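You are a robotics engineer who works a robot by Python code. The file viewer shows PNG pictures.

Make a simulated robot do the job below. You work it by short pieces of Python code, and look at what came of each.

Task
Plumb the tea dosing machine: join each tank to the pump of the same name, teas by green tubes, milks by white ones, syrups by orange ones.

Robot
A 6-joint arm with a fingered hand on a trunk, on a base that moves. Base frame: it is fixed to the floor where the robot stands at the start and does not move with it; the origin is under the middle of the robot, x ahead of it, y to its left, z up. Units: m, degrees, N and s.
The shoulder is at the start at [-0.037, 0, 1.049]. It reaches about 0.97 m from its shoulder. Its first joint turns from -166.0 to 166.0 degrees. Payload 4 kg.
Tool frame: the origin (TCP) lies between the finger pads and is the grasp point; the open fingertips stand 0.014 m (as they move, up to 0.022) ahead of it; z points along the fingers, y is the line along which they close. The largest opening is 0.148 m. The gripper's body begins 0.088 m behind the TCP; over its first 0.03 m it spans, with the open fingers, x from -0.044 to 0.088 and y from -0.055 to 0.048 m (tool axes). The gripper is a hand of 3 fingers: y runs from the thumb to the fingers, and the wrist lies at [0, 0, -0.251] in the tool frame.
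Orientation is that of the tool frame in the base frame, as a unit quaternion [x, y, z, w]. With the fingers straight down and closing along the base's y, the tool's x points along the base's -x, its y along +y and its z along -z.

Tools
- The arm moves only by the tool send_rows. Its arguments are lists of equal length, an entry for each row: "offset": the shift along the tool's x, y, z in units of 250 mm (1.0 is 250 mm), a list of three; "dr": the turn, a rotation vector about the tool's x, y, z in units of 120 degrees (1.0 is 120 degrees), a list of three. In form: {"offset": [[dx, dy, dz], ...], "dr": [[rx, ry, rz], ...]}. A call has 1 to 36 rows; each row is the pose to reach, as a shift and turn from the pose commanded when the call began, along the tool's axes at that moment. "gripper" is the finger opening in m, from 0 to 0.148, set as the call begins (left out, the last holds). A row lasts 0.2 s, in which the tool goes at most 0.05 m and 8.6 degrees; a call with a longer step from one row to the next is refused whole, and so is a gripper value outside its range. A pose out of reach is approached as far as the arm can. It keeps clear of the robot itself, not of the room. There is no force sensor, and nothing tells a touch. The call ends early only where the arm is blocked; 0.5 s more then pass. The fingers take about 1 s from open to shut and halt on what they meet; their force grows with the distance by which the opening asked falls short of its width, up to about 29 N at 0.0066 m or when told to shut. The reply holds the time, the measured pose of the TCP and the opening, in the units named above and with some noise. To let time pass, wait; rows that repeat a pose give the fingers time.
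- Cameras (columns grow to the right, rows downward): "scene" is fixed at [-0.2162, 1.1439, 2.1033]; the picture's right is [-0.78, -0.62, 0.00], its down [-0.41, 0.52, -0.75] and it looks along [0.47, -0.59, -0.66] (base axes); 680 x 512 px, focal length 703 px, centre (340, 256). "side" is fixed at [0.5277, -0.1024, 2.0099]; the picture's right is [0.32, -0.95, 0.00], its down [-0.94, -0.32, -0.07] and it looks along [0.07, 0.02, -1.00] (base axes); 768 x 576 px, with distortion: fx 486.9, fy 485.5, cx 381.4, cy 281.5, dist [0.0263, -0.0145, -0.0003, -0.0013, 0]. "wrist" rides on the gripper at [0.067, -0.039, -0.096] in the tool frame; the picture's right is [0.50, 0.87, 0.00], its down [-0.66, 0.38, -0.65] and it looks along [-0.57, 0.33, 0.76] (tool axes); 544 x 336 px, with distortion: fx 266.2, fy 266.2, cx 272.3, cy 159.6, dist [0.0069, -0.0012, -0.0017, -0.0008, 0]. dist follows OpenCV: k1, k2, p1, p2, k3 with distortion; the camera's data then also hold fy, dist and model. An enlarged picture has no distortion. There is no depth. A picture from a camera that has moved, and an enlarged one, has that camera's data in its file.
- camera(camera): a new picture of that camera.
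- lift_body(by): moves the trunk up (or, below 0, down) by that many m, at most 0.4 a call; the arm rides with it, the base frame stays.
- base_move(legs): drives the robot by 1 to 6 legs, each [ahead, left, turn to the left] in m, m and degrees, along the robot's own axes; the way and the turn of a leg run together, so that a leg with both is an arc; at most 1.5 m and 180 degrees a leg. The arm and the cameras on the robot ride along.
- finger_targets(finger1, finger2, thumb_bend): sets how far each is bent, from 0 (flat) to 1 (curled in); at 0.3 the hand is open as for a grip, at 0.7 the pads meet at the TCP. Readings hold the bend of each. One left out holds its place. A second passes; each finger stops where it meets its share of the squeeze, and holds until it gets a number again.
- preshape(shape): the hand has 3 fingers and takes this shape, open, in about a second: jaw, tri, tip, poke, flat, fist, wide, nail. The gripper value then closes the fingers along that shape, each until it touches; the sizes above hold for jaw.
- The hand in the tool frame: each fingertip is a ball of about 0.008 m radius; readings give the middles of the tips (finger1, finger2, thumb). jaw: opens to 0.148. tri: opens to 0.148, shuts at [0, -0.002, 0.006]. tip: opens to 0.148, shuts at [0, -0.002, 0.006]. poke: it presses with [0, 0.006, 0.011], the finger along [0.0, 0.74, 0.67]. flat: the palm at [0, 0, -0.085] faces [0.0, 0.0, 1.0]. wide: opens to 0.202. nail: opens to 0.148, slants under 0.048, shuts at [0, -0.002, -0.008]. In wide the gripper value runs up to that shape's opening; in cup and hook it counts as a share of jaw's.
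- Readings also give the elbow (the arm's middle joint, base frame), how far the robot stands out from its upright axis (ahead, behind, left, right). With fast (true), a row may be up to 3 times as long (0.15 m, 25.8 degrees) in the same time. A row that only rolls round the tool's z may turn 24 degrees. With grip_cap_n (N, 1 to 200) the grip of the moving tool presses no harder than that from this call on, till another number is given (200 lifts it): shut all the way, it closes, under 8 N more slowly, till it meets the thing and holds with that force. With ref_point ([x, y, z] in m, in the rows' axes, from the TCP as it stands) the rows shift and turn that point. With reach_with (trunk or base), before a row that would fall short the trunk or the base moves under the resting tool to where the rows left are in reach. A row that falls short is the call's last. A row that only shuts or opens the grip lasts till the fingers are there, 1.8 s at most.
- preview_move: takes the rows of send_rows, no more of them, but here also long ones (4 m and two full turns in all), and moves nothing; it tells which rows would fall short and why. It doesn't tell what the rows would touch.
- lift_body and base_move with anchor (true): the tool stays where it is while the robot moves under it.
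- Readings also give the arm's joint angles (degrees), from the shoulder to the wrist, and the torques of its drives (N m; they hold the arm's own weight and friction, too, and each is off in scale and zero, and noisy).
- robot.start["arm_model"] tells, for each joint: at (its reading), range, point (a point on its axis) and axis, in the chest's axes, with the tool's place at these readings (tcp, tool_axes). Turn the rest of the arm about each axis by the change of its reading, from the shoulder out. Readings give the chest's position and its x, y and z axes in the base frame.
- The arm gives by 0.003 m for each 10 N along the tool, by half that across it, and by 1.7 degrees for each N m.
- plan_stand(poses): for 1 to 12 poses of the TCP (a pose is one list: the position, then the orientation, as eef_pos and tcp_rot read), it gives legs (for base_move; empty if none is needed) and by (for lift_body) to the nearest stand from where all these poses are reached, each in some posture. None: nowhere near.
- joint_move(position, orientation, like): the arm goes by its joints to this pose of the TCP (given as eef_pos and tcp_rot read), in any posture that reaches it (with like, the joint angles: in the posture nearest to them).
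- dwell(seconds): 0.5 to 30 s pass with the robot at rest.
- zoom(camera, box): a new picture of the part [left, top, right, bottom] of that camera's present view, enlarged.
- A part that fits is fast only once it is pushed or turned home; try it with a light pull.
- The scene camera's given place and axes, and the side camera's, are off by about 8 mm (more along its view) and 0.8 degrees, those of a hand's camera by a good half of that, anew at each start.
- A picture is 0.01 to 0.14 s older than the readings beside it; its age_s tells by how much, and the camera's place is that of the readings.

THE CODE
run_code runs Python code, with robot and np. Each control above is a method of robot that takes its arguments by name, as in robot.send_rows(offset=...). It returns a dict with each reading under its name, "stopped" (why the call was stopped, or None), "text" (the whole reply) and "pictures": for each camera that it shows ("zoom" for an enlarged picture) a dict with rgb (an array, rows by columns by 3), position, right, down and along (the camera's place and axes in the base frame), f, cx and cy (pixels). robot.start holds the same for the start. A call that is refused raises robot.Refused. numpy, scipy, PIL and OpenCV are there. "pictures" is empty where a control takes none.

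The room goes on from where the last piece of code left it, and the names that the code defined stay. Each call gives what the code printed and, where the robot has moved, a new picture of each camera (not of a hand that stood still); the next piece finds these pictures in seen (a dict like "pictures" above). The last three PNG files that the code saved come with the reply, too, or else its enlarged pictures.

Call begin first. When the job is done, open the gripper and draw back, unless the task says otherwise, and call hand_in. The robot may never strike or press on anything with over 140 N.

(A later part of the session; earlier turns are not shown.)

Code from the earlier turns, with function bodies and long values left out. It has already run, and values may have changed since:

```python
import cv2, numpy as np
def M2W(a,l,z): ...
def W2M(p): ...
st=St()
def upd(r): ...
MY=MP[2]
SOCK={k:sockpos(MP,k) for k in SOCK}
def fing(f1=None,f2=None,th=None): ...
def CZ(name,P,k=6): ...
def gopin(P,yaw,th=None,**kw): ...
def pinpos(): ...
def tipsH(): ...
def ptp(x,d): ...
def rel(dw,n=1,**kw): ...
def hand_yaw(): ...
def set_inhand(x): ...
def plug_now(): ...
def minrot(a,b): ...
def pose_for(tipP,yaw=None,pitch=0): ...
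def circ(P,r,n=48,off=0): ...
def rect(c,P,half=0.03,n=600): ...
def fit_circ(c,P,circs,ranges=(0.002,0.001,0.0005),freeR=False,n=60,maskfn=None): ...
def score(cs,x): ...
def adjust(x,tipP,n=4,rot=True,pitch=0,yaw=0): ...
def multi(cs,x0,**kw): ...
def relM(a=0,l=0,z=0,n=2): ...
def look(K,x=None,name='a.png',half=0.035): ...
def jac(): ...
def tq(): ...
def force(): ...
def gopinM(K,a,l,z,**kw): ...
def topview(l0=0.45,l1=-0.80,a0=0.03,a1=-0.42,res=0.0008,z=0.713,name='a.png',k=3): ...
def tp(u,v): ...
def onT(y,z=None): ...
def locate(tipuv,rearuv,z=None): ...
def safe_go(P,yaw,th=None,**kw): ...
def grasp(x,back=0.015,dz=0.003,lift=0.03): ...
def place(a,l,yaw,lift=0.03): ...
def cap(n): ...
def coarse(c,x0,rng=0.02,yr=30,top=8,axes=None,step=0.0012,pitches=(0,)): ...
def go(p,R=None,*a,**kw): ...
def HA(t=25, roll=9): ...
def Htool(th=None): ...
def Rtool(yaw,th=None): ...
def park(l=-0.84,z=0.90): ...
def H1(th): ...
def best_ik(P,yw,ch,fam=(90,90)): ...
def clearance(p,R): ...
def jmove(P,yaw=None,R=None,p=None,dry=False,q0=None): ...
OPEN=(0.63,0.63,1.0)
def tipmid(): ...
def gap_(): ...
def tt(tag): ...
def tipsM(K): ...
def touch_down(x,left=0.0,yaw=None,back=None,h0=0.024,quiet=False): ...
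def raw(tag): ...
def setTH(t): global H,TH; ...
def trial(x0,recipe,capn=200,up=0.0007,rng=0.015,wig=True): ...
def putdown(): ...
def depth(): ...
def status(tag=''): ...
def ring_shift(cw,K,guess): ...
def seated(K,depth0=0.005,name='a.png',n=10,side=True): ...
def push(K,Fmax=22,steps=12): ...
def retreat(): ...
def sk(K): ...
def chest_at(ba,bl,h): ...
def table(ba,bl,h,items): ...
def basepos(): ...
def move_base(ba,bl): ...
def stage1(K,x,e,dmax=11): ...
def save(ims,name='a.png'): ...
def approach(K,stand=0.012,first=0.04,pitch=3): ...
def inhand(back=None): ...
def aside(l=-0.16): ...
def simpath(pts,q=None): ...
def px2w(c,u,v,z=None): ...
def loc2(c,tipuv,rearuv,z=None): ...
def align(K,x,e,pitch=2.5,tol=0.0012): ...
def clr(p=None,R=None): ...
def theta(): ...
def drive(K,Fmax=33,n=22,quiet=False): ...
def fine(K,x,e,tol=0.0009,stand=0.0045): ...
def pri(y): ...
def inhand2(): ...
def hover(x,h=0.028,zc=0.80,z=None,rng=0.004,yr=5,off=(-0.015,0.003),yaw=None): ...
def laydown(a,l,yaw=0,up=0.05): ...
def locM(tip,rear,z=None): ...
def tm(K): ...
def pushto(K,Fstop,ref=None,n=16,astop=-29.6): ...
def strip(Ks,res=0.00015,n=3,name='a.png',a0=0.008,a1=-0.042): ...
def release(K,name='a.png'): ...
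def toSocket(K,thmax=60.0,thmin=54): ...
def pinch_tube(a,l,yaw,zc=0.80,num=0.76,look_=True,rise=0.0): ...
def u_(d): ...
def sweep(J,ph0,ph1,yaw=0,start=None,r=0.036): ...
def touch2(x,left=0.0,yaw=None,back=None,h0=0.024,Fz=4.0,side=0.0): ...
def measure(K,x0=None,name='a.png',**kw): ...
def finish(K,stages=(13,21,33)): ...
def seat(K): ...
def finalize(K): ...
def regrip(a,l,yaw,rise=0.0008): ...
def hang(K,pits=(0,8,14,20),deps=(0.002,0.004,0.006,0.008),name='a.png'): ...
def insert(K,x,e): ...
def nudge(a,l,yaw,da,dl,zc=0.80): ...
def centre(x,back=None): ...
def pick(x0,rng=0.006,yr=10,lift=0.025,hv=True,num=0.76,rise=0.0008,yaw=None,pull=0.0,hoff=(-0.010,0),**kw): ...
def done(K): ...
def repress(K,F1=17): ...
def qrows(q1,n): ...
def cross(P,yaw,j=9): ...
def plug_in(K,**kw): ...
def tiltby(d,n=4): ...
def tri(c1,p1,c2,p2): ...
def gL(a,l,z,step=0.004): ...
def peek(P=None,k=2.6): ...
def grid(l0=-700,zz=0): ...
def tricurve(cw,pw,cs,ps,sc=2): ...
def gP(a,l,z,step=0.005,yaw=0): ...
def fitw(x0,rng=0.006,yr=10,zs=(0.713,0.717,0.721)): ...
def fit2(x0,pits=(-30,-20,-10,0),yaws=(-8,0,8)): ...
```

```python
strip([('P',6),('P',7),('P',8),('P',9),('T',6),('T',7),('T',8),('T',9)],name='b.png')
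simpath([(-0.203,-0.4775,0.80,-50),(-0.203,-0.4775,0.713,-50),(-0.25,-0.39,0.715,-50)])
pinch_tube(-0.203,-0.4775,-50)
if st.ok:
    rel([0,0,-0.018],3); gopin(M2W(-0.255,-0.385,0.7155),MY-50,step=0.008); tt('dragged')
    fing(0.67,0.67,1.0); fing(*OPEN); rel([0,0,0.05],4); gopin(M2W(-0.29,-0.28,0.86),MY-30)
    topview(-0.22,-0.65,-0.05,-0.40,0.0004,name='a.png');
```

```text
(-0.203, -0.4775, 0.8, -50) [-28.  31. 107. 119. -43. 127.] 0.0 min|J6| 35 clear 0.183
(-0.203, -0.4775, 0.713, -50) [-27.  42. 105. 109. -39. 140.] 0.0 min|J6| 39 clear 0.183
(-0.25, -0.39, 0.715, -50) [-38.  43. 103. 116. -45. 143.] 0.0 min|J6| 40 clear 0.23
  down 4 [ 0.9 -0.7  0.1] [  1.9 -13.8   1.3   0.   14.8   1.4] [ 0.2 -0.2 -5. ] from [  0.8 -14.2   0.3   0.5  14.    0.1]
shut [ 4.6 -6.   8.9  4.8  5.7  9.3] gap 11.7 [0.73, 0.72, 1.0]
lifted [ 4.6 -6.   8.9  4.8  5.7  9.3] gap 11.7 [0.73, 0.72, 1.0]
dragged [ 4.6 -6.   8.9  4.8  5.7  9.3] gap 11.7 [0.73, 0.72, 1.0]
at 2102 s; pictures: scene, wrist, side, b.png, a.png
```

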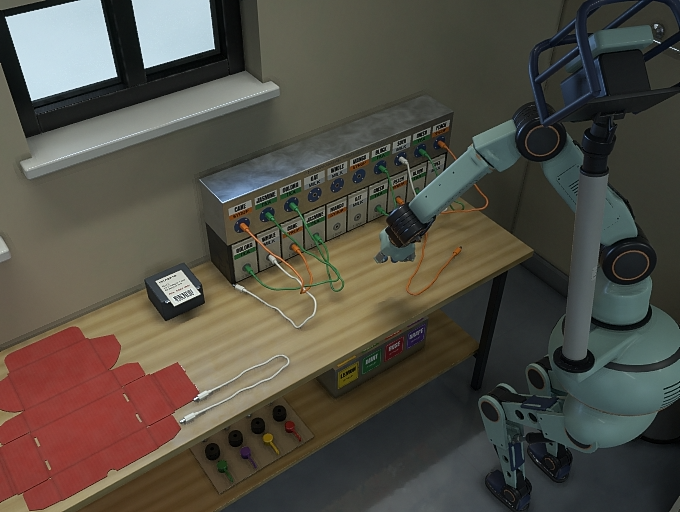

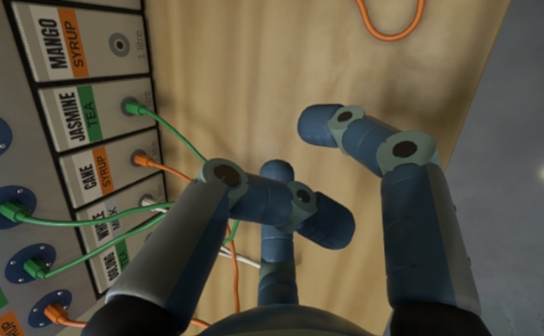

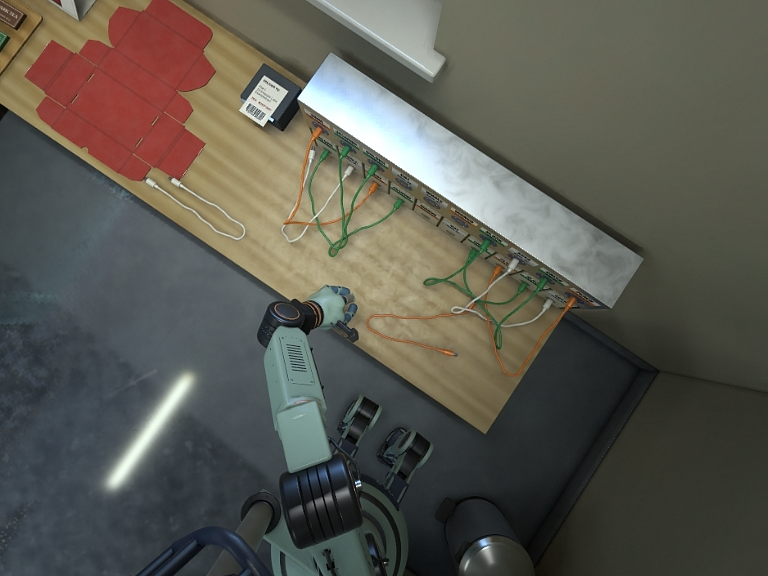

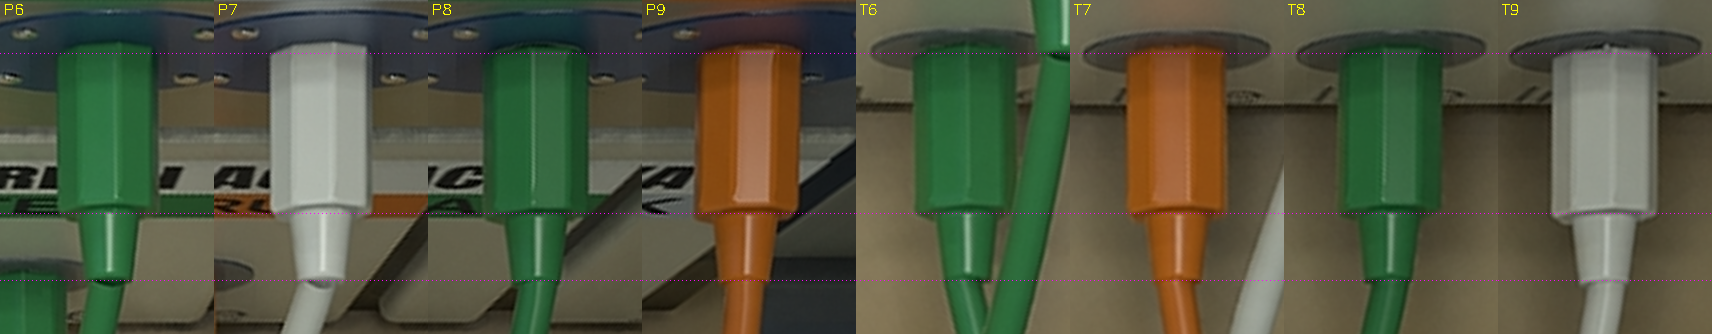

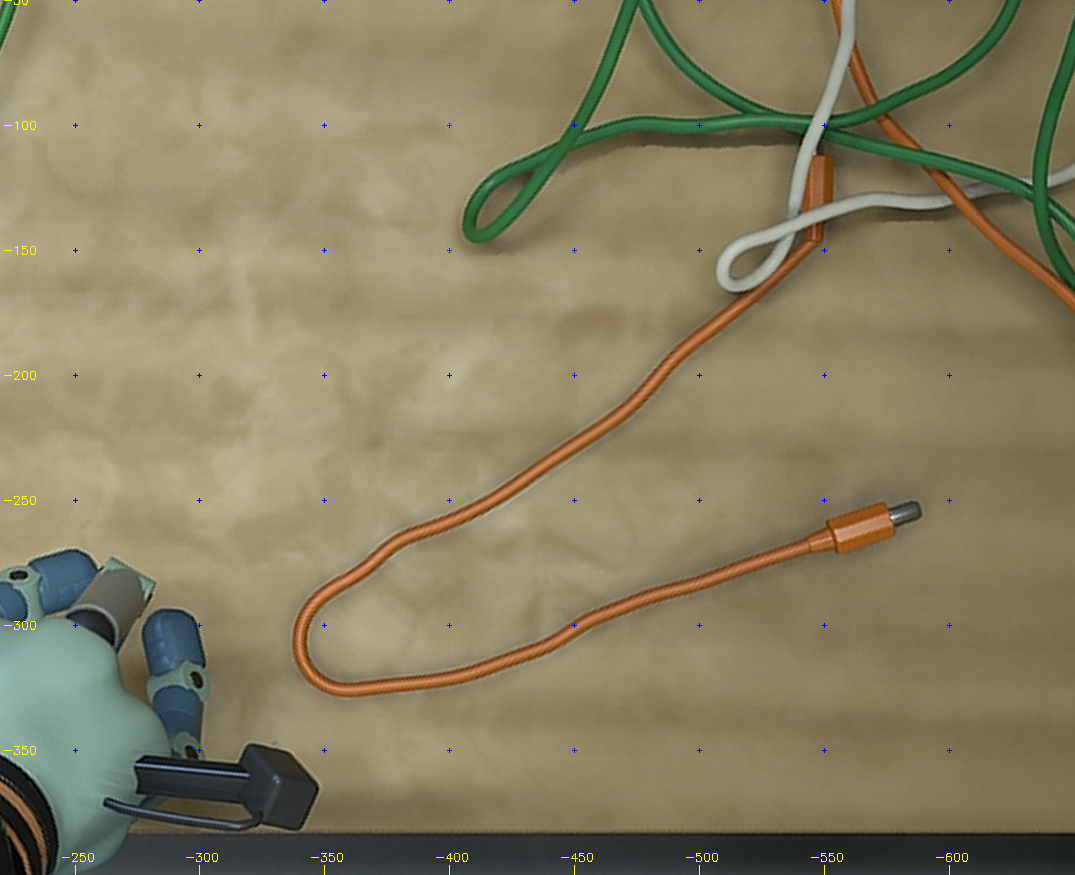

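```python
simpath([(-0.303,-0.367,0.80,-25),(-0.303,-0.367,0.7135,-25),(-0.325,-0.29,0.7135,-20),(-0.325,-0.215,0.7135,-15)])
gopin(M2W(-0.302,-0.372,0.80),MY-25); fing(0.70,0.70,1.0)
gopin(M2W(-0.302,-0.372,0.735),MY-25,step=0.015); gopin(M2W(-0.302,-0.372,0.7135),MY-25,step=0.005); tt('down')
for p_ in [(-0.308,-0.35,0.7135,-25),(-0.328,-0.29,0.7135,-20),(-0.328,-0.225,0.7135,-15)]:
    gopin(M2W(*p_[:3]),MY+p_[3],step=0.01); print(W2M(pinpos()),tipsH()[:2,2])
topview(-0.15,-0.65,-0.05,-0.40,0.0005,name='a.png');
```

```text
(-0.303, -0.367, 0.8, -25) [-45.  26. 122. 103. -39. 137.] 0.0 min|J6| 39 clear 0.292
(-0.303, -0.367, 0.7135, -25) [-43.  39. 120.  88. -37. 154.] 0.0 min|J6| 37 clear 0.292
(-0.325, -0.29, 0.7135, -20) [-51.  42. 113.  96. -39. 147.] 0.0 min|J6| 38 clear 0.314
(-0.325, -0.215, 0.7135, -15) [-56.  46. 103. 104. -41. 137.] 0.0 min|J6| 40 clear 0.314
down [ 3.2 -7.8  2.4  3.7  7.3  2.9] gap 15.1 [0.69, 0.7, 1.0]
[-0.3092 -0.3498  0.7127] [2.4 2.9]
[-0.3271 -0.2904  0.7151] [2.4 2.9]
[-0.3294 -0.224   0.7145] [2.4 4. ]
at 2113 s; pictures: scene, wrist, side, a.png
```

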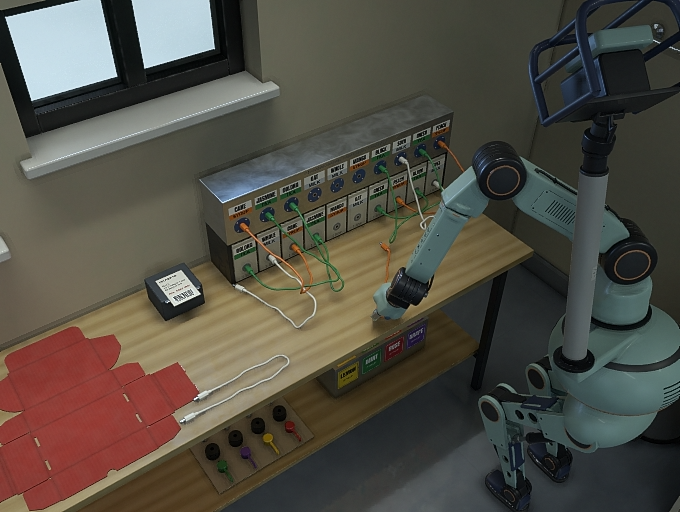

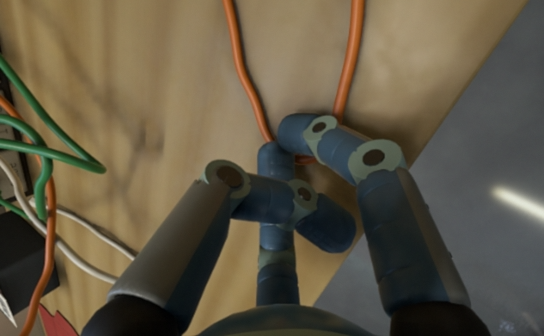

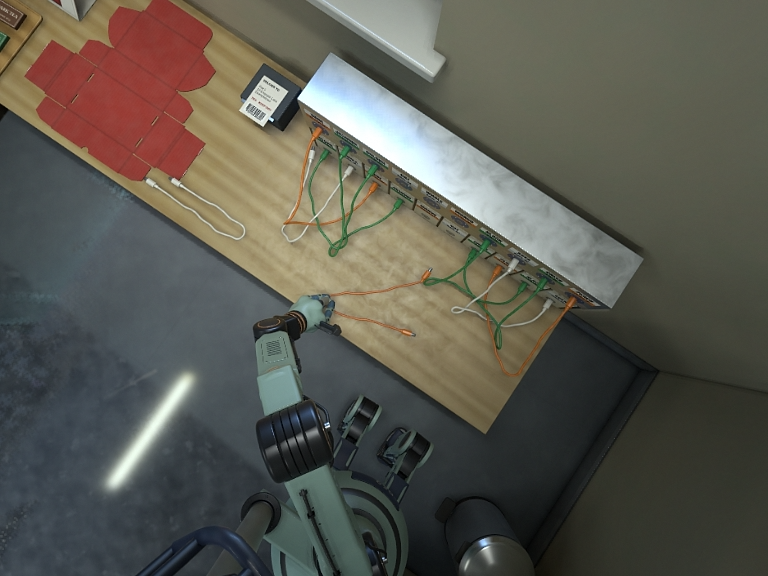

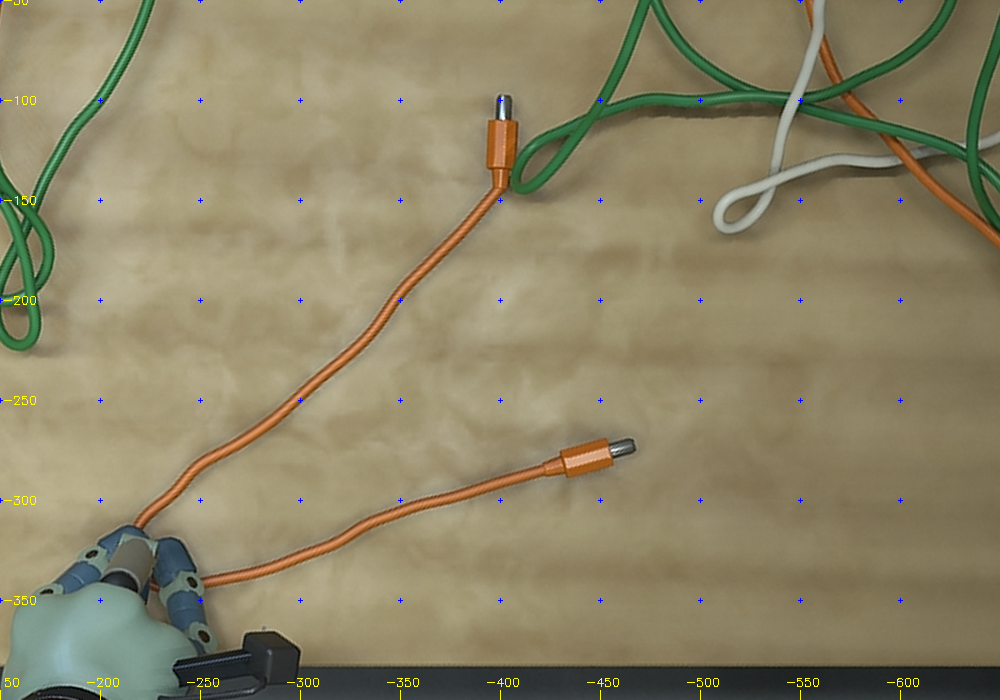

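```python
gopin(M2W(-0.328,-0.155,0.7135),MY-15,step=0.01); relM(0,-4,0); rel([0,0,0.06],4)
gopin(M2W(-0.31,-0.20,0.86),MY-15)
topview(-0.10,-0.55,-0.03,-0.40,0.0005,name='a.png');
```

```text
at 2118 s; pictures: scene, wrist, side, a.png
```

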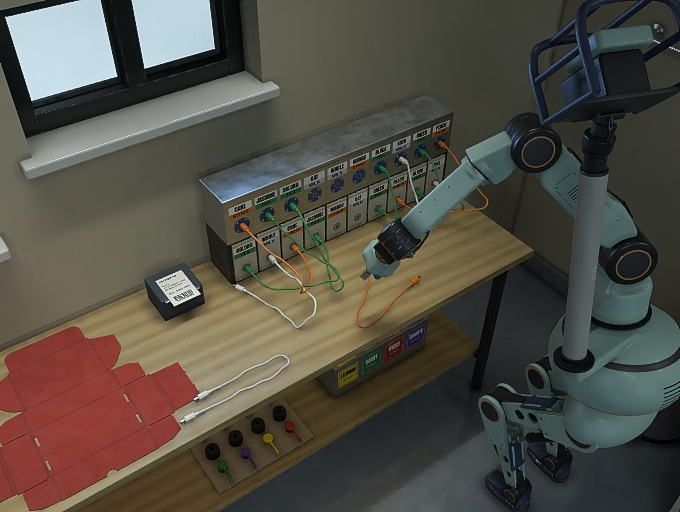

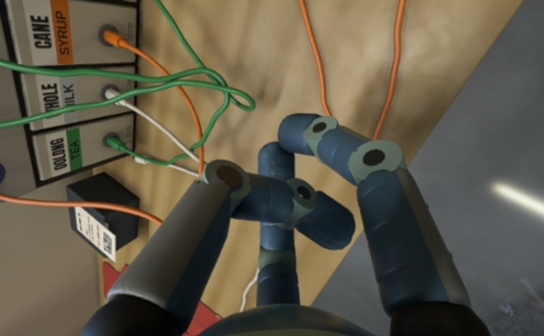

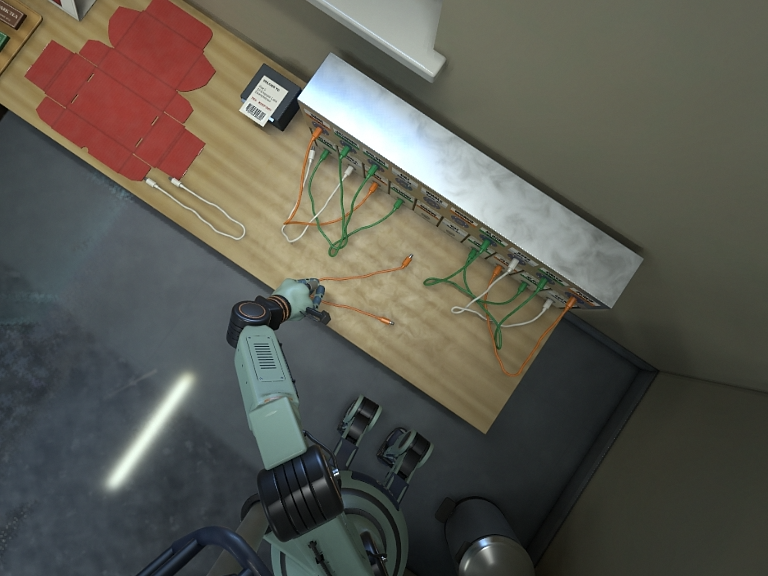

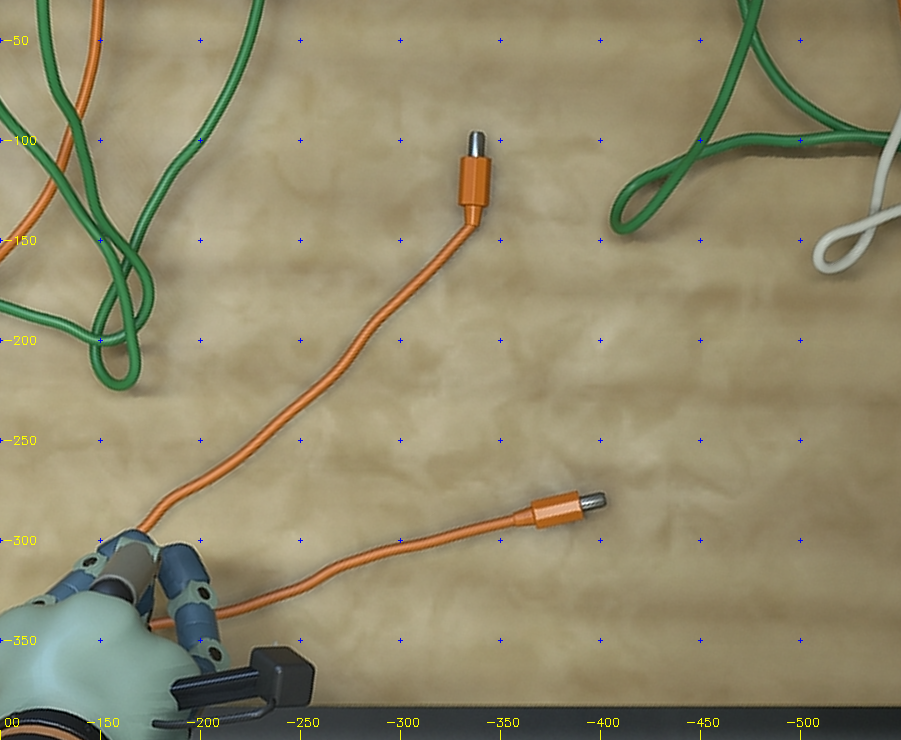

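```python
x=locate((478,131),(474,207))
simpath([(-0.14,-0.336,0.80,-3),(-0.138,-0.336,0.713,-3),(-0.09,-0.312,0.76,0),(-0.03,-0.312,0.754,0)])
x=pick(x,lift=0.03,rng=0.006,yr=8)
```

```text
side [-0.1089 -0.3377  0.7131] [ -3.   -0.4 -19.8] [(75, 0.85, 0.79)]
(-0.14, -0.336, 0.8, -3) [-32.  35.  99. 108. -24.  97.] 0.0 min|J6| 24 clear 0.129
(-0.138, -0.336, 0.713, -3) [-31.  45.  96.  89. -22. 117.] 0.0 min|J6| 22 clear 0.127
(-0.09, -0.312, 0.76, 0) [-30.  45.  86. 115. -23.  85.] 0.0 min|J6| 22 clear 0.079
(-0.03, -0.312, 0.754, 0) [-28.  52.  70. 132. -25.  65.] 0.0 min|J6| 23 clear 0.019
wrist [-0.1087 -0.3384  0.7134] [ -2.8  -0.7 -28.8] [(67, 1.0, 0.82)] d [ 0.3 -0.8  0.1] q [-31.8  40.7  99.7  92.6 -23.  114.2]
  down 5 [ 0.  -0.8  0.1] [  1.5 -12.8   0.8  -0.9  12.2   1.1] [ 0.5  0.1 -5.9] from [  0.4 -12.5   0.5   0.3  13.8   0.1]
  centre [ 0.9  3.  -0.9] yaw -1.6 [(66, 0.89, 0.73)]
  centre [ 1.1 -0.6  0. ] yaw -2.5 [(65, 0.78, 0.72)]
shut [ 4.9 -8.3  5.9  6.6 11.1  6.8] gap 19.5 [0.71, 0.7, 1.0]
lifted [ 4.9 -8.3  5.9  6.6 11.1  6.8] gap 19.5 [0.71, 0.7, 1.0]
in hand: yaw -1.7 pitch -3.2 roll 1.9 tips in plug [-30.5   1.7  -3. ] gap 19.5 [(63, 0.95, 0.76)]
at 2137 s; pictures: scene, wrist, side, a.png
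```

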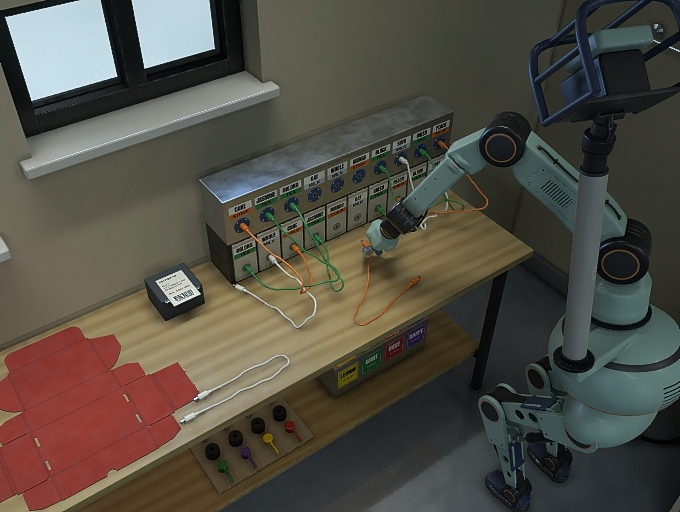

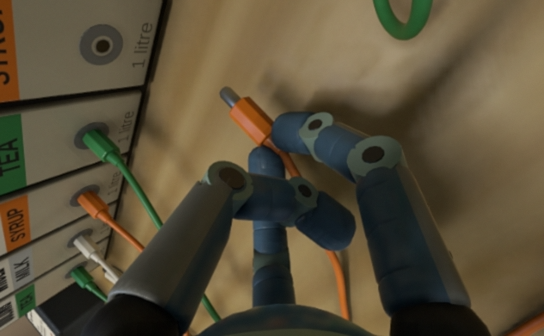

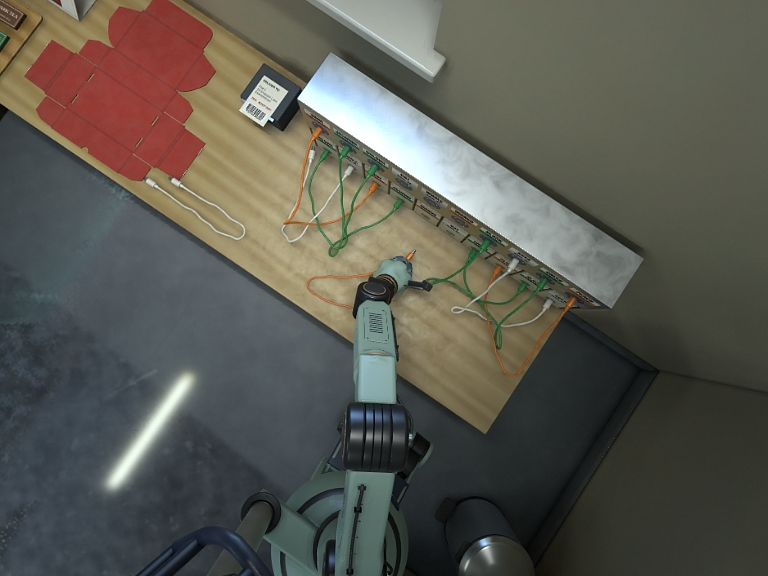

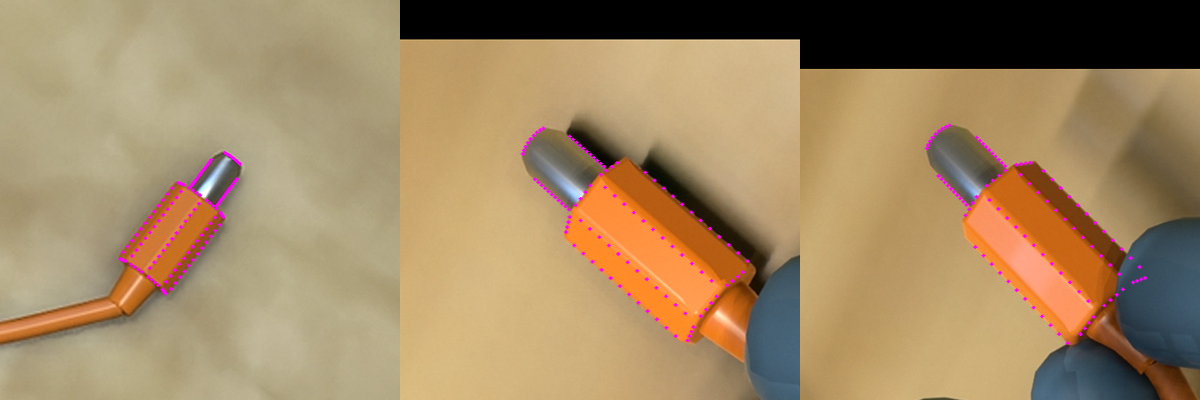

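```python
gopin(M2W(-0.095,-0.312,0.759),MY+1,step=0.012); upd(robot.dwell(seconds=0.5)); st.ims=[]; x=inhand()
c=CZ('wrist',SOCK[('T',4)]+[0,0,0.04],1.3); save([c['rgb']],'b.png')
K=('T',4)
if st.ok and abs(x[4])<14: plug_in(K,thmin=52)
```

```text
in hand: yaw -2.0 pitch -2.9 roll 6.6 tips in plug [-30.2  -0.3  -1.2] gap 19.5 [(67, 1.0, 0.75)]
at socket [ 4.9 -8.3  5.9  6.  11.6  5.8] gap 19.9 [0.71, 0.7, 1.0]
[-28.4  48.3  80.7 115.6 -20.   81.8]
tip-socket mm [-11.52   0.52  -2.17] yaw -1.0 pitch -0.5 roll -35.9 [(69, 0.75, 0.65), (45, 0.98, 0.79)] hole True 0.95 wsh [ 0.1 -0.7 -0.4] wrist only [-13.1  -1.3   0.6] [ 0.3 -2.3] 0.75
tip-socket mm [-11.52   0.51  -2.17] yaw -1.1 pitch -0.5 roll -36.1 [(69, 0.74, 0.65), (45, 0.98, 0.79)] hole True 0.96 wsh [ 0.1 -0.7 -0.4] wrist only [-13.1  -1.3   0.6] [ 0.3 -2.3] 0.75
tip-socket mm [-11.51   0.5   -2.18] yaw -1.0 pitch -0.5 roll 8.1 [(69, 0.78, 0.67), (45, 0.96, 0.77)] hole True 0.95 wsh [ 0.1 -0.8 -0.4] wrist only [-13.1  -1.3   0.6] [ 0.3 -2.3] 0.75
tip-socket mm [-5.4   0.11 -0.14] yaw -1.0 pitch -0.7 roll 8.2 [(69, 0.55, 0.53), (45, 0.98, 0.82)] hole True 0.98 wsh [-0.3  0.1 -0.1] wrist only [-6.7 -1.7  2.6] [ 0. -2.] 0.71
tip-socket mm [-5.39  0.08 -0.04] yaw -1.0 pitch -0.6 roll -36.6 [(67, 0.54, 0.54), (45, 1.0, 0.82)] hole True 0.97 wsh [-0.3  0.1 -0.1] wrist only [-6.7 -1.7  2.5] [ 0. -2.] 0.71
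tip-socket mm [-5.4   0.09 -0.04] yaw -0.9 pitch -0.6 roll 8.2 [(67, 0.51, 0.54), (45, 1.0, 0.83)] hole True 0.98 wsh [-0.3  0.1 -0.1] wrist only [-6.2 -1.2  1.8] [-0.1 -1.6] 0.71
[-28.1  48.7  79.2 118.2 -20.3  78.8] 55.5 2.4 True
[-27.  53.  70. 130. -22.  65.   0.]
tips in plug [-32.6  -0.    1.2]
a-45.4 l0.5 z2.5 g19.9 F[-0.4  0.3  0.3] | a-42.0 l1.0 z3.0 g20.0 F[1.9 0.  0.1] there
hang gap 11.1 [  0.3  -2.5 -37. ] [(38, 0.84)] cone [-41.1  -0.6   2.4] tips [-41.1  -0.1   2.8] ring 0.73
hang gap 12.0 [  2.6  -6.7 -41.9] [(34, 0.88)] cone [-41.8  -2.4   5.4] tips [-41.1  -0.1   2.8] ring 0.72
NOT IN
12.028020286242068 False
at 2145 s; pictures: scene, wrist, side, b.png, a.png
```

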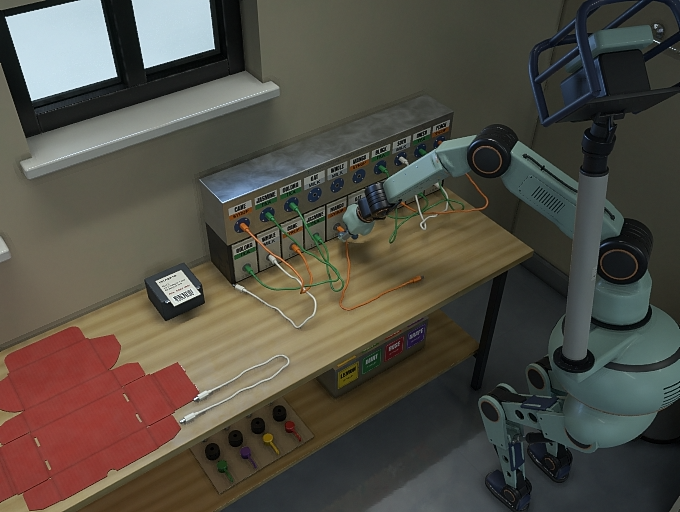

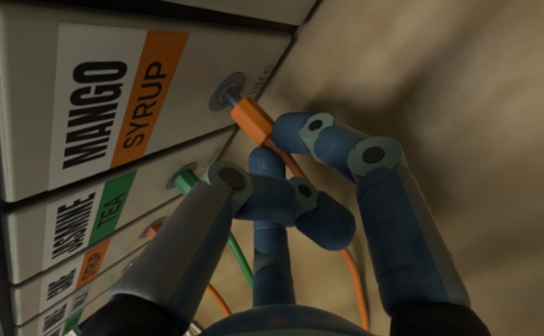

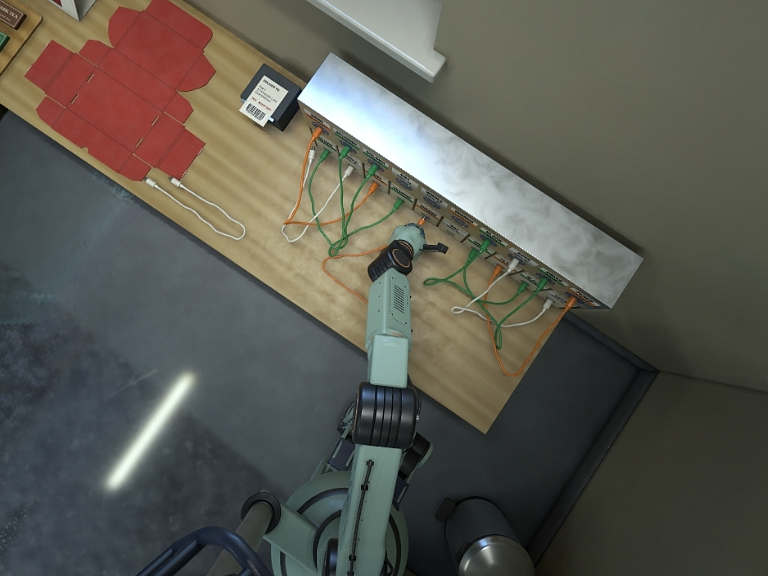

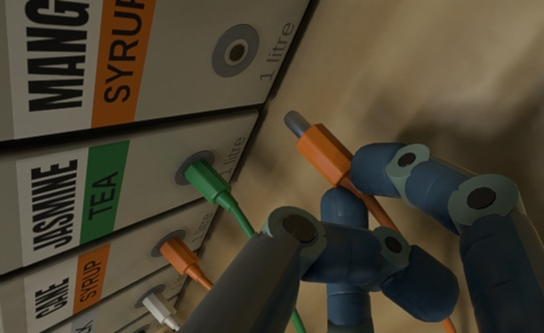

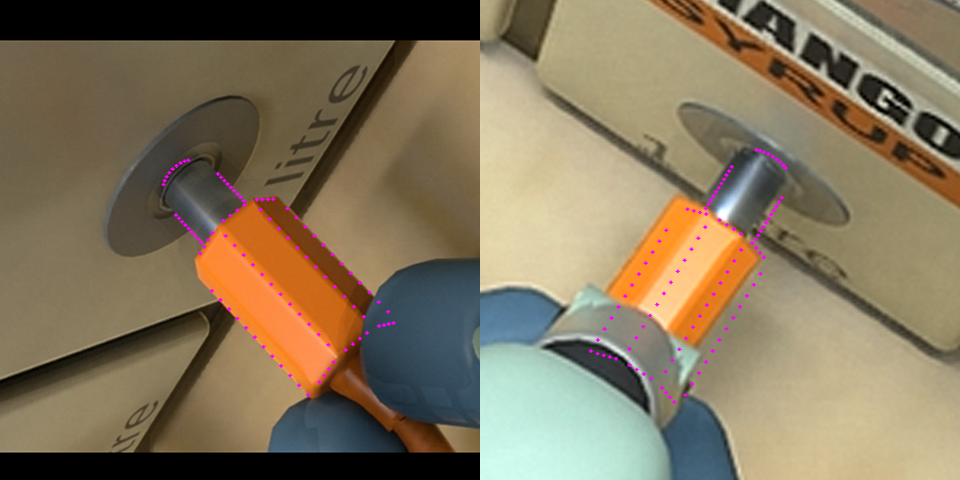

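```python
st.roll=8; relM(2.2,0,-0.8); print(force()); x,g=finish(K,stages=(7.5,13,20,27,33)); print(g,st.ok)
if st.ok: seat(K); x,C=hang(K,pits=(0,),deps=(0.013,))
```

```text
[ 3.3  0.1 -0.1]
hang gap 9.6 [-0.9  0.7 36.6] [(34, 0.82)] cone [-39.6   0.4  -0.5] tips [-41.4   0.9   0.7] ring 0.75
a-39.1 l0.8 z0.7 g18.6 F[ 3.4 -0.1 -0.3] | a-37.1 l1.1 z0.1 g19.0 F[ 4.5 -0.   0.5] | a-37.7 l0.4 z-1.9 g20.2 F[ 7.9 -0.  -0.2] force
hang gap 5.9 [-1.4  4.2  0.1] [(41, 0.71)] cone [-35.8   1.   -2.6] tips [-37.4  -0.6  -2.4] ring 0.65
a-35.0 l-1.9 z0.6 g18.8 F[ 8.8 -0.  -0. ] | a-34.5 l-0.2 z1.3 g18.1 F[11.5 -0.3  0.1] | a-33.5 l-1.6 z-1.1 g18.1 F[14.6 -0.4 -1.9] force
hang gap 4.0 [1.1 2.1 7.3] [(38, 0.87)] cone [-34.   -0.8  -0.9] tips [-33.5  -0.6  -0.4] ring 0.77
a-30.2 l0.5 z0.7 g17.0 F[11.1 -0.7 -0.6] | a-28.2 l-0.7 z2.5 g18.6 F[15.7 -1.1 -1.4] there
hang gap -0.0 [0.8 0.9 7.9] [(37, 0.73)] cone [-30.   -0.6   0. ] tips [-27.5  -1.5   2.2] ring 0.68
-0.025562575017665592 True
seat tips [-29.2  -9.4   1.6 -27.8   8.7   2.4] gap 18.2 F [18.9 -0.1 -0.6]
hang gap -0.1 [ 0.5 -0.5  7.7] [(36, 0.81)] cone [-29.9  -0.4   0.6] tips [-28.3  -0.8   1.9] ring 0.8
at 2155 s; pictures: scene, wrist, side, a.png
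```

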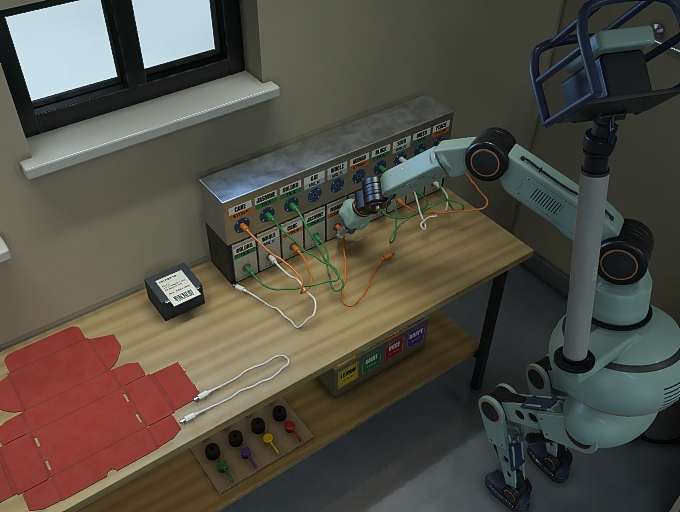

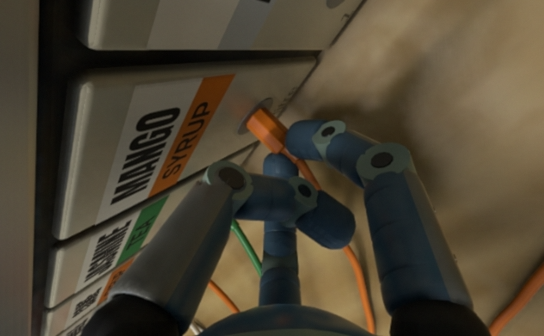

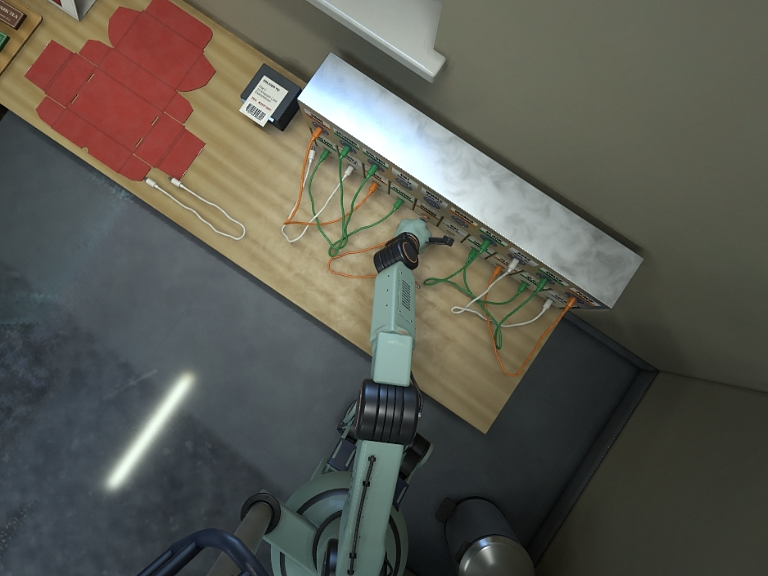

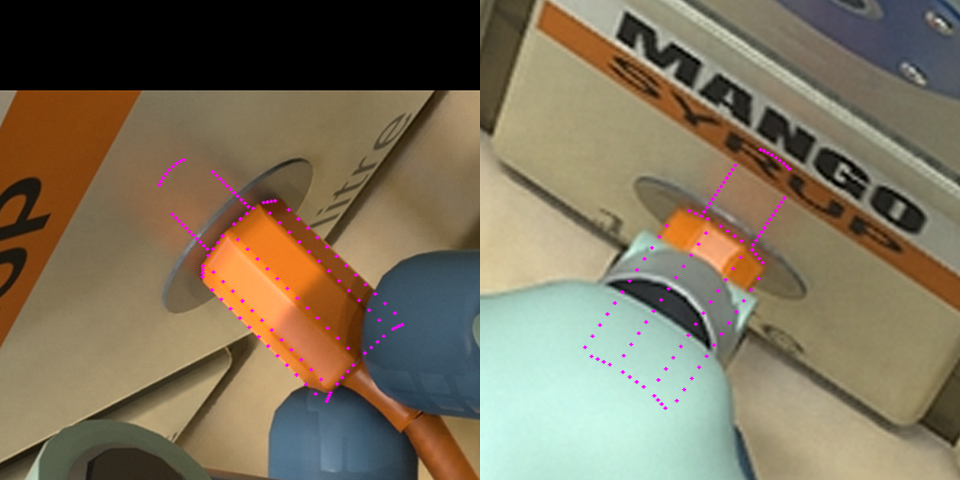

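```python
done(K); gopin(M2W(-0.14,-0.32,0.88),MY); gopin(M2W(-0.28,-0.48,0.95),MY-25)
topview(0.45,-0.60,0.04,-0.40,0.0008,name='a.png'); strip([('T',3),('T',4)],name='b.png');
```

```text
pull tips [-31.7  -9.1   3.4 -31.4   5.9   5.1] gap 15.1 F [-2.9  1.3  0.1]
('T', 4) gap mm 0.2 yaw -1.0 pitch 3.4 roll -1.3 [(36, 0.44), (36, 1.0)] ring 0.57 [0.9 0.1 0.5]
at 2168 s; pictures: scene, wrist, side, a.png, b.png
```

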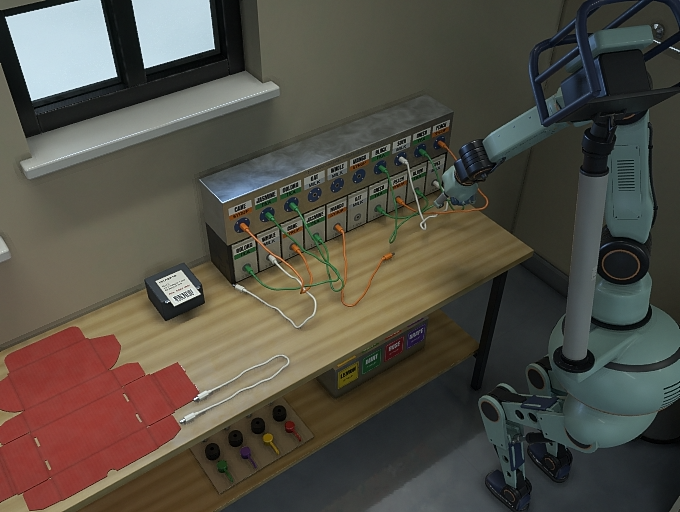

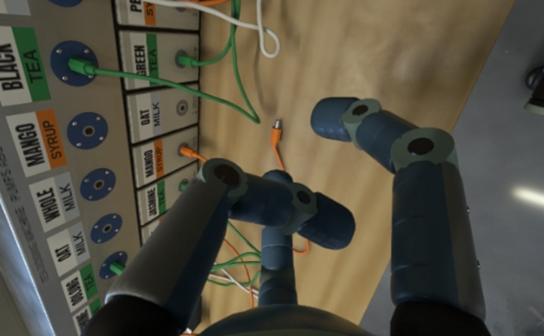

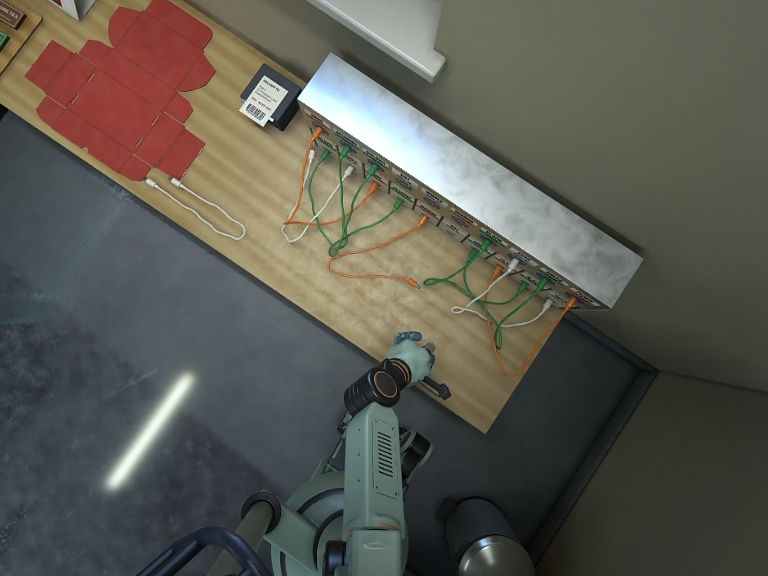

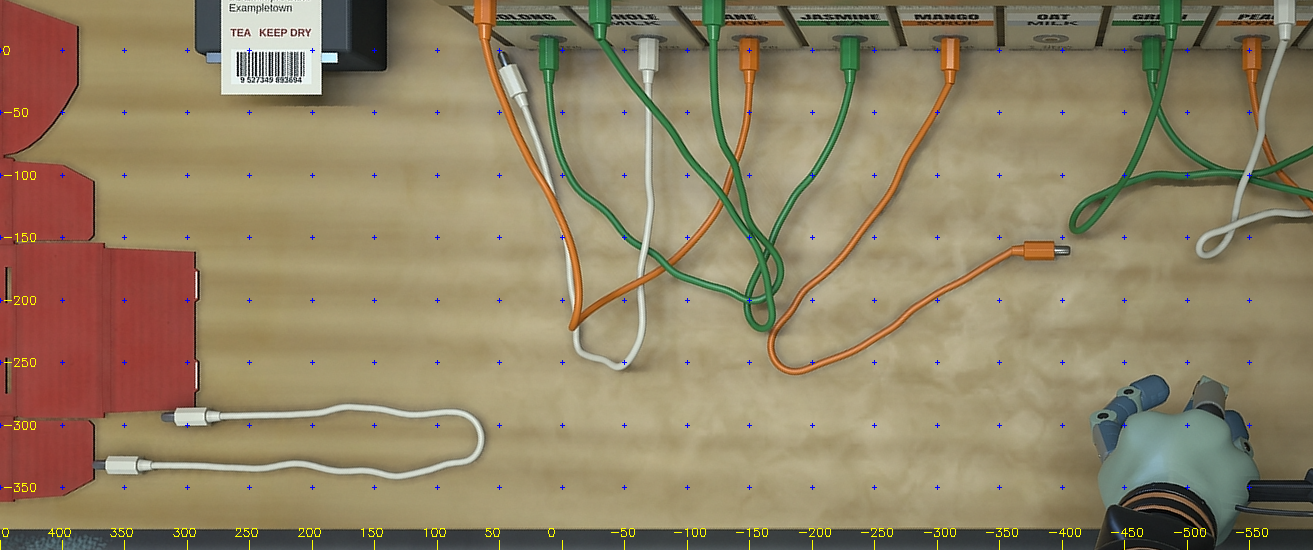

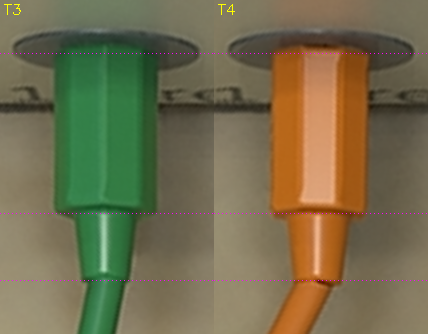

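```python
simpath([(-0.30,-0.2,0.93,-10),(-0.313,0.105,0.82,0),(-0.313,0.105,0.7135,0),(-0.318,-0.1,0.7135,0),(-0.322,-0.3,0.7135,-5),(-0.322,-0.5,0.7135,-15)])
table(-0.686,-0.60,1.03,[('w1',(-0.30,-0.28,0.713),90),('w1',(-0.30,-0.28,0.80),90),sk(('T',5)),sk(('P',3)),sk(('P',4)),sk(('P',5))])
```

```text
(-0.3, -0.2, 0.93, -10) [-58.  24.  98. 126. -51. 101.] 0.0 min|J6| 41 clear 0.289
(-0.313, 0.105, 0.82, 0) [-69.  80.  12. 138. -69.  76.] 0.0231 min|J6| 53 clear 0.302
(-0.313, 0.105, 0.7135, 0) [-67.  88.  12. 136. -61.  81.] 0.0275 min|J6| 61 clear 0.302
(-0.318, -0.1, 0.7135, 0) [-61.  53.  86. 110. -40. 117.] 0.0 min|J6| 40 clear 0.307
(-0.322, -0.3, 0.7135, -5) [-48.  39. 120.  75. -34. 152.] 0.0 min|J6| 34 clear 0.311
(-0.322, -0.5, 0.7135, -15) [-26.  33. 140.  43. -38. 177.] 0.0 min|J6| 35 clear 0.311
-- base -0.686 -0.6 1.03
w1 [array([-23.,  39., 111.,  76.,  27.,  41.])]
w1 [array([-24.,  27., 113.,  60.,  30.,  60.])]
('T', 5) [array([-21.,  46.,  80., 129., -18.,  65.])]
('P', 3) [array([-35.,  47.,  54., 147., -46.,  51.])]
('P', 4) [array([-28.,  39.,  69., 147., -37.,  48.])]
('P', 5) [array([-22.,  33.,  78., 150., -31.,  42.])]
at 2168 s; pictures: none, as the robot has not moved
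```

```python
print(W2M(np.zeros(3)))
for bl in (-0.17,):
    table(-0.688,bl,1.03,[('hook',(-0.313,0.105,0.7135),80),('hookh',(-0.313,0.105,0.82),80),('h2',(-0.32,-0.2,0.7135),70),('h3',(-0.322,-0.5,0.7135),50),('w1',(-0.30,-0.28,0.713),90),('mid',(-0.22,-0.35,0.80),40),('pre',(-0.10,-0.39,0.76),0),sk(('T',5))])
c=CZ('scene',M2W(-0.6,-0.2,0.2),1.6); save([c['rgb']])
```

```text
[-0.8128 -0.4005  0.    ]
-- base -0.688 -0.17 1.03
hook [array([-20.,  35., 120.,  97.,  25.,  25.])]
hookh [array([-21.,  20., 122.,  69.,  26.,  57.])]
h2 [array([ 23.,  34., 125.,  74.,  39.,  17.])]
h3 [array([53., 48., 95., 54., 54., 36.])]
w1 [array([ 29.,  41., 105.,  44.,  52.,  24.])]
mid [array([ 34.,  30., 109.,  65.,  42.,  54.])]
pre [array([24., 39., 95., 77., 17., 86.])]
('T', 5) [array([ 21.,  47.,  78.,  50.,  19., 116.])]
at 2168 s; pictures: a.png
```

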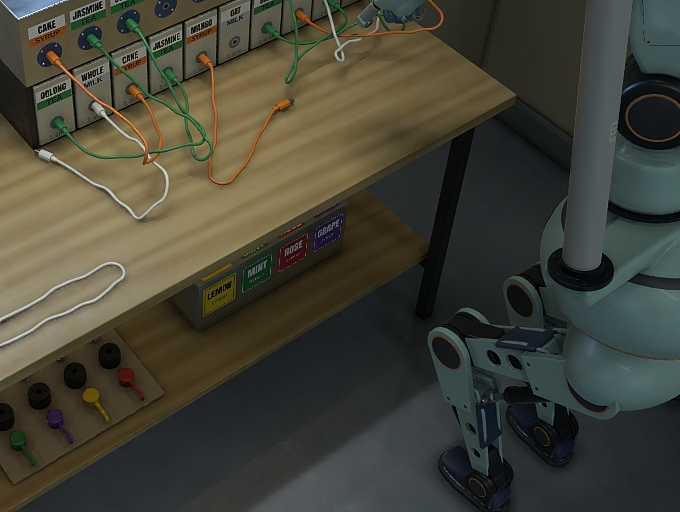

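```python
gopin(M2W(-0.30,-0.52,0.97),MY-25)
move_base(-0.688,-0.17)
jmove(M2W(-0.315,0.08,0.88),MY+80); print(st.q)
topview(0.42,-0.05,-0.20,-0.40,0.0005,name='a.png');
```

```text
base (array([-0.6895, -0.1705]), np.float64(-0.16397326302354998)) hand [-0.3045 -0.0861  0.9699]
jmove [-18.  12. 123.  56.  31.  69.] clear 0.199 zmin 0.88
[-18.   12.  122.7  55.9  31.6  69.3]
at 2175 s; pictures: scene, wrist, side, a.png
```

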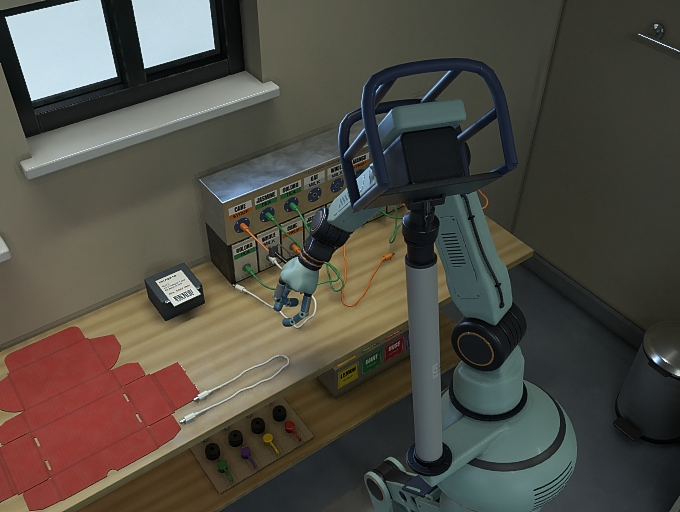

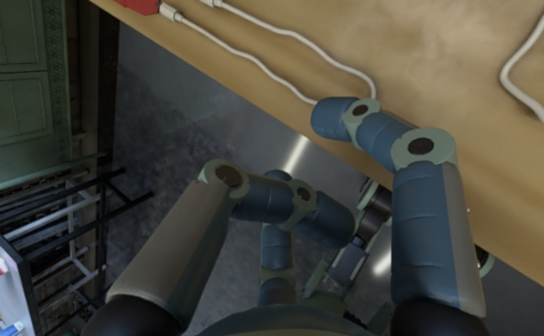

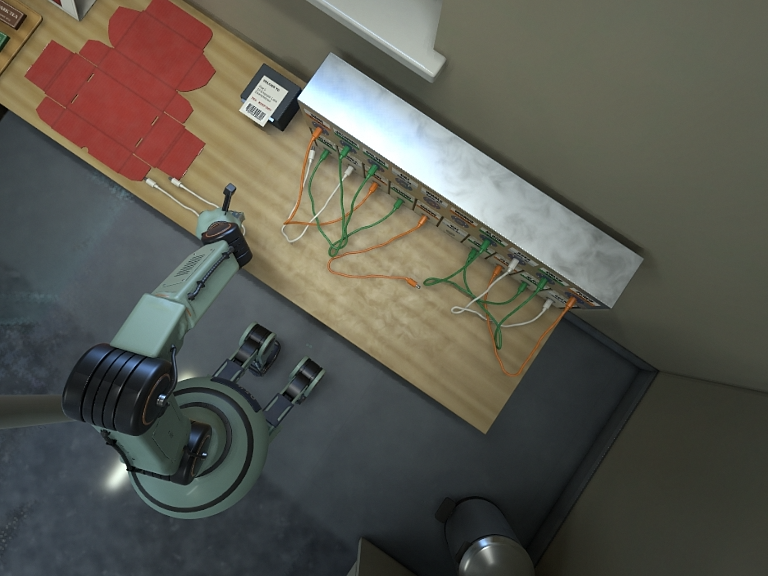

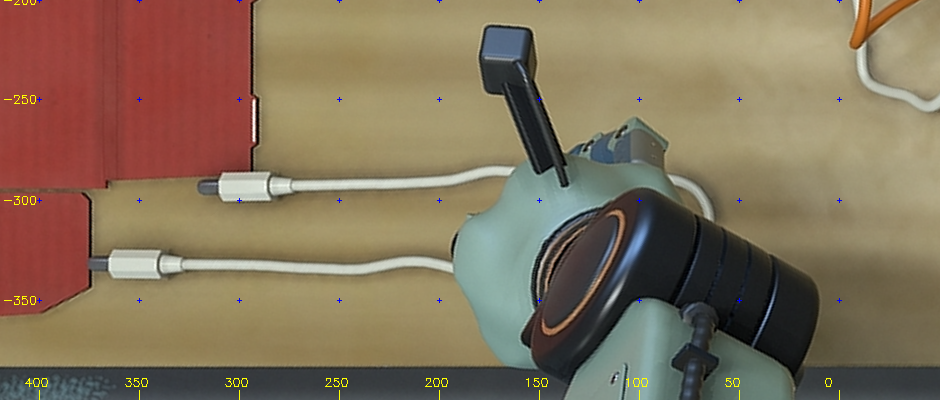

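```python
fing(0.70,0.70,1.0); gopin(M2W(-0.315,0.118,0.76),MY+80); gopin(M2W(-0.315,0.118,0.732),MY+80,step=0.01); upd(robot.dwell(seconds=0.5))
ims=[CZ('wrist',M2W(-0.315,0.118,0.71),1.5)['rgb']]; st.t0=tq()
gopin(M2W(-0.315,0.118,0.7140),MY+80,step=0.005); upd(robot.dwell(seconds=0.5)); tt('down'); print(force(),W2M(pinpos()))
ims.append(CZ('wrist',M2W(-0.315,0.118,0.71),1.5)['rgb']); save(ims)
```

```text
down [ 4.4 -8.1  2.2  3.6  7.7  2.9] gap 15.8 [0.7, 0.69, 1.0]
[-0.4 -0.6  0.8] [-0.314   0.1183  0.7147]
at 2181 s; pictures: scene, wrist, side, a.png
```

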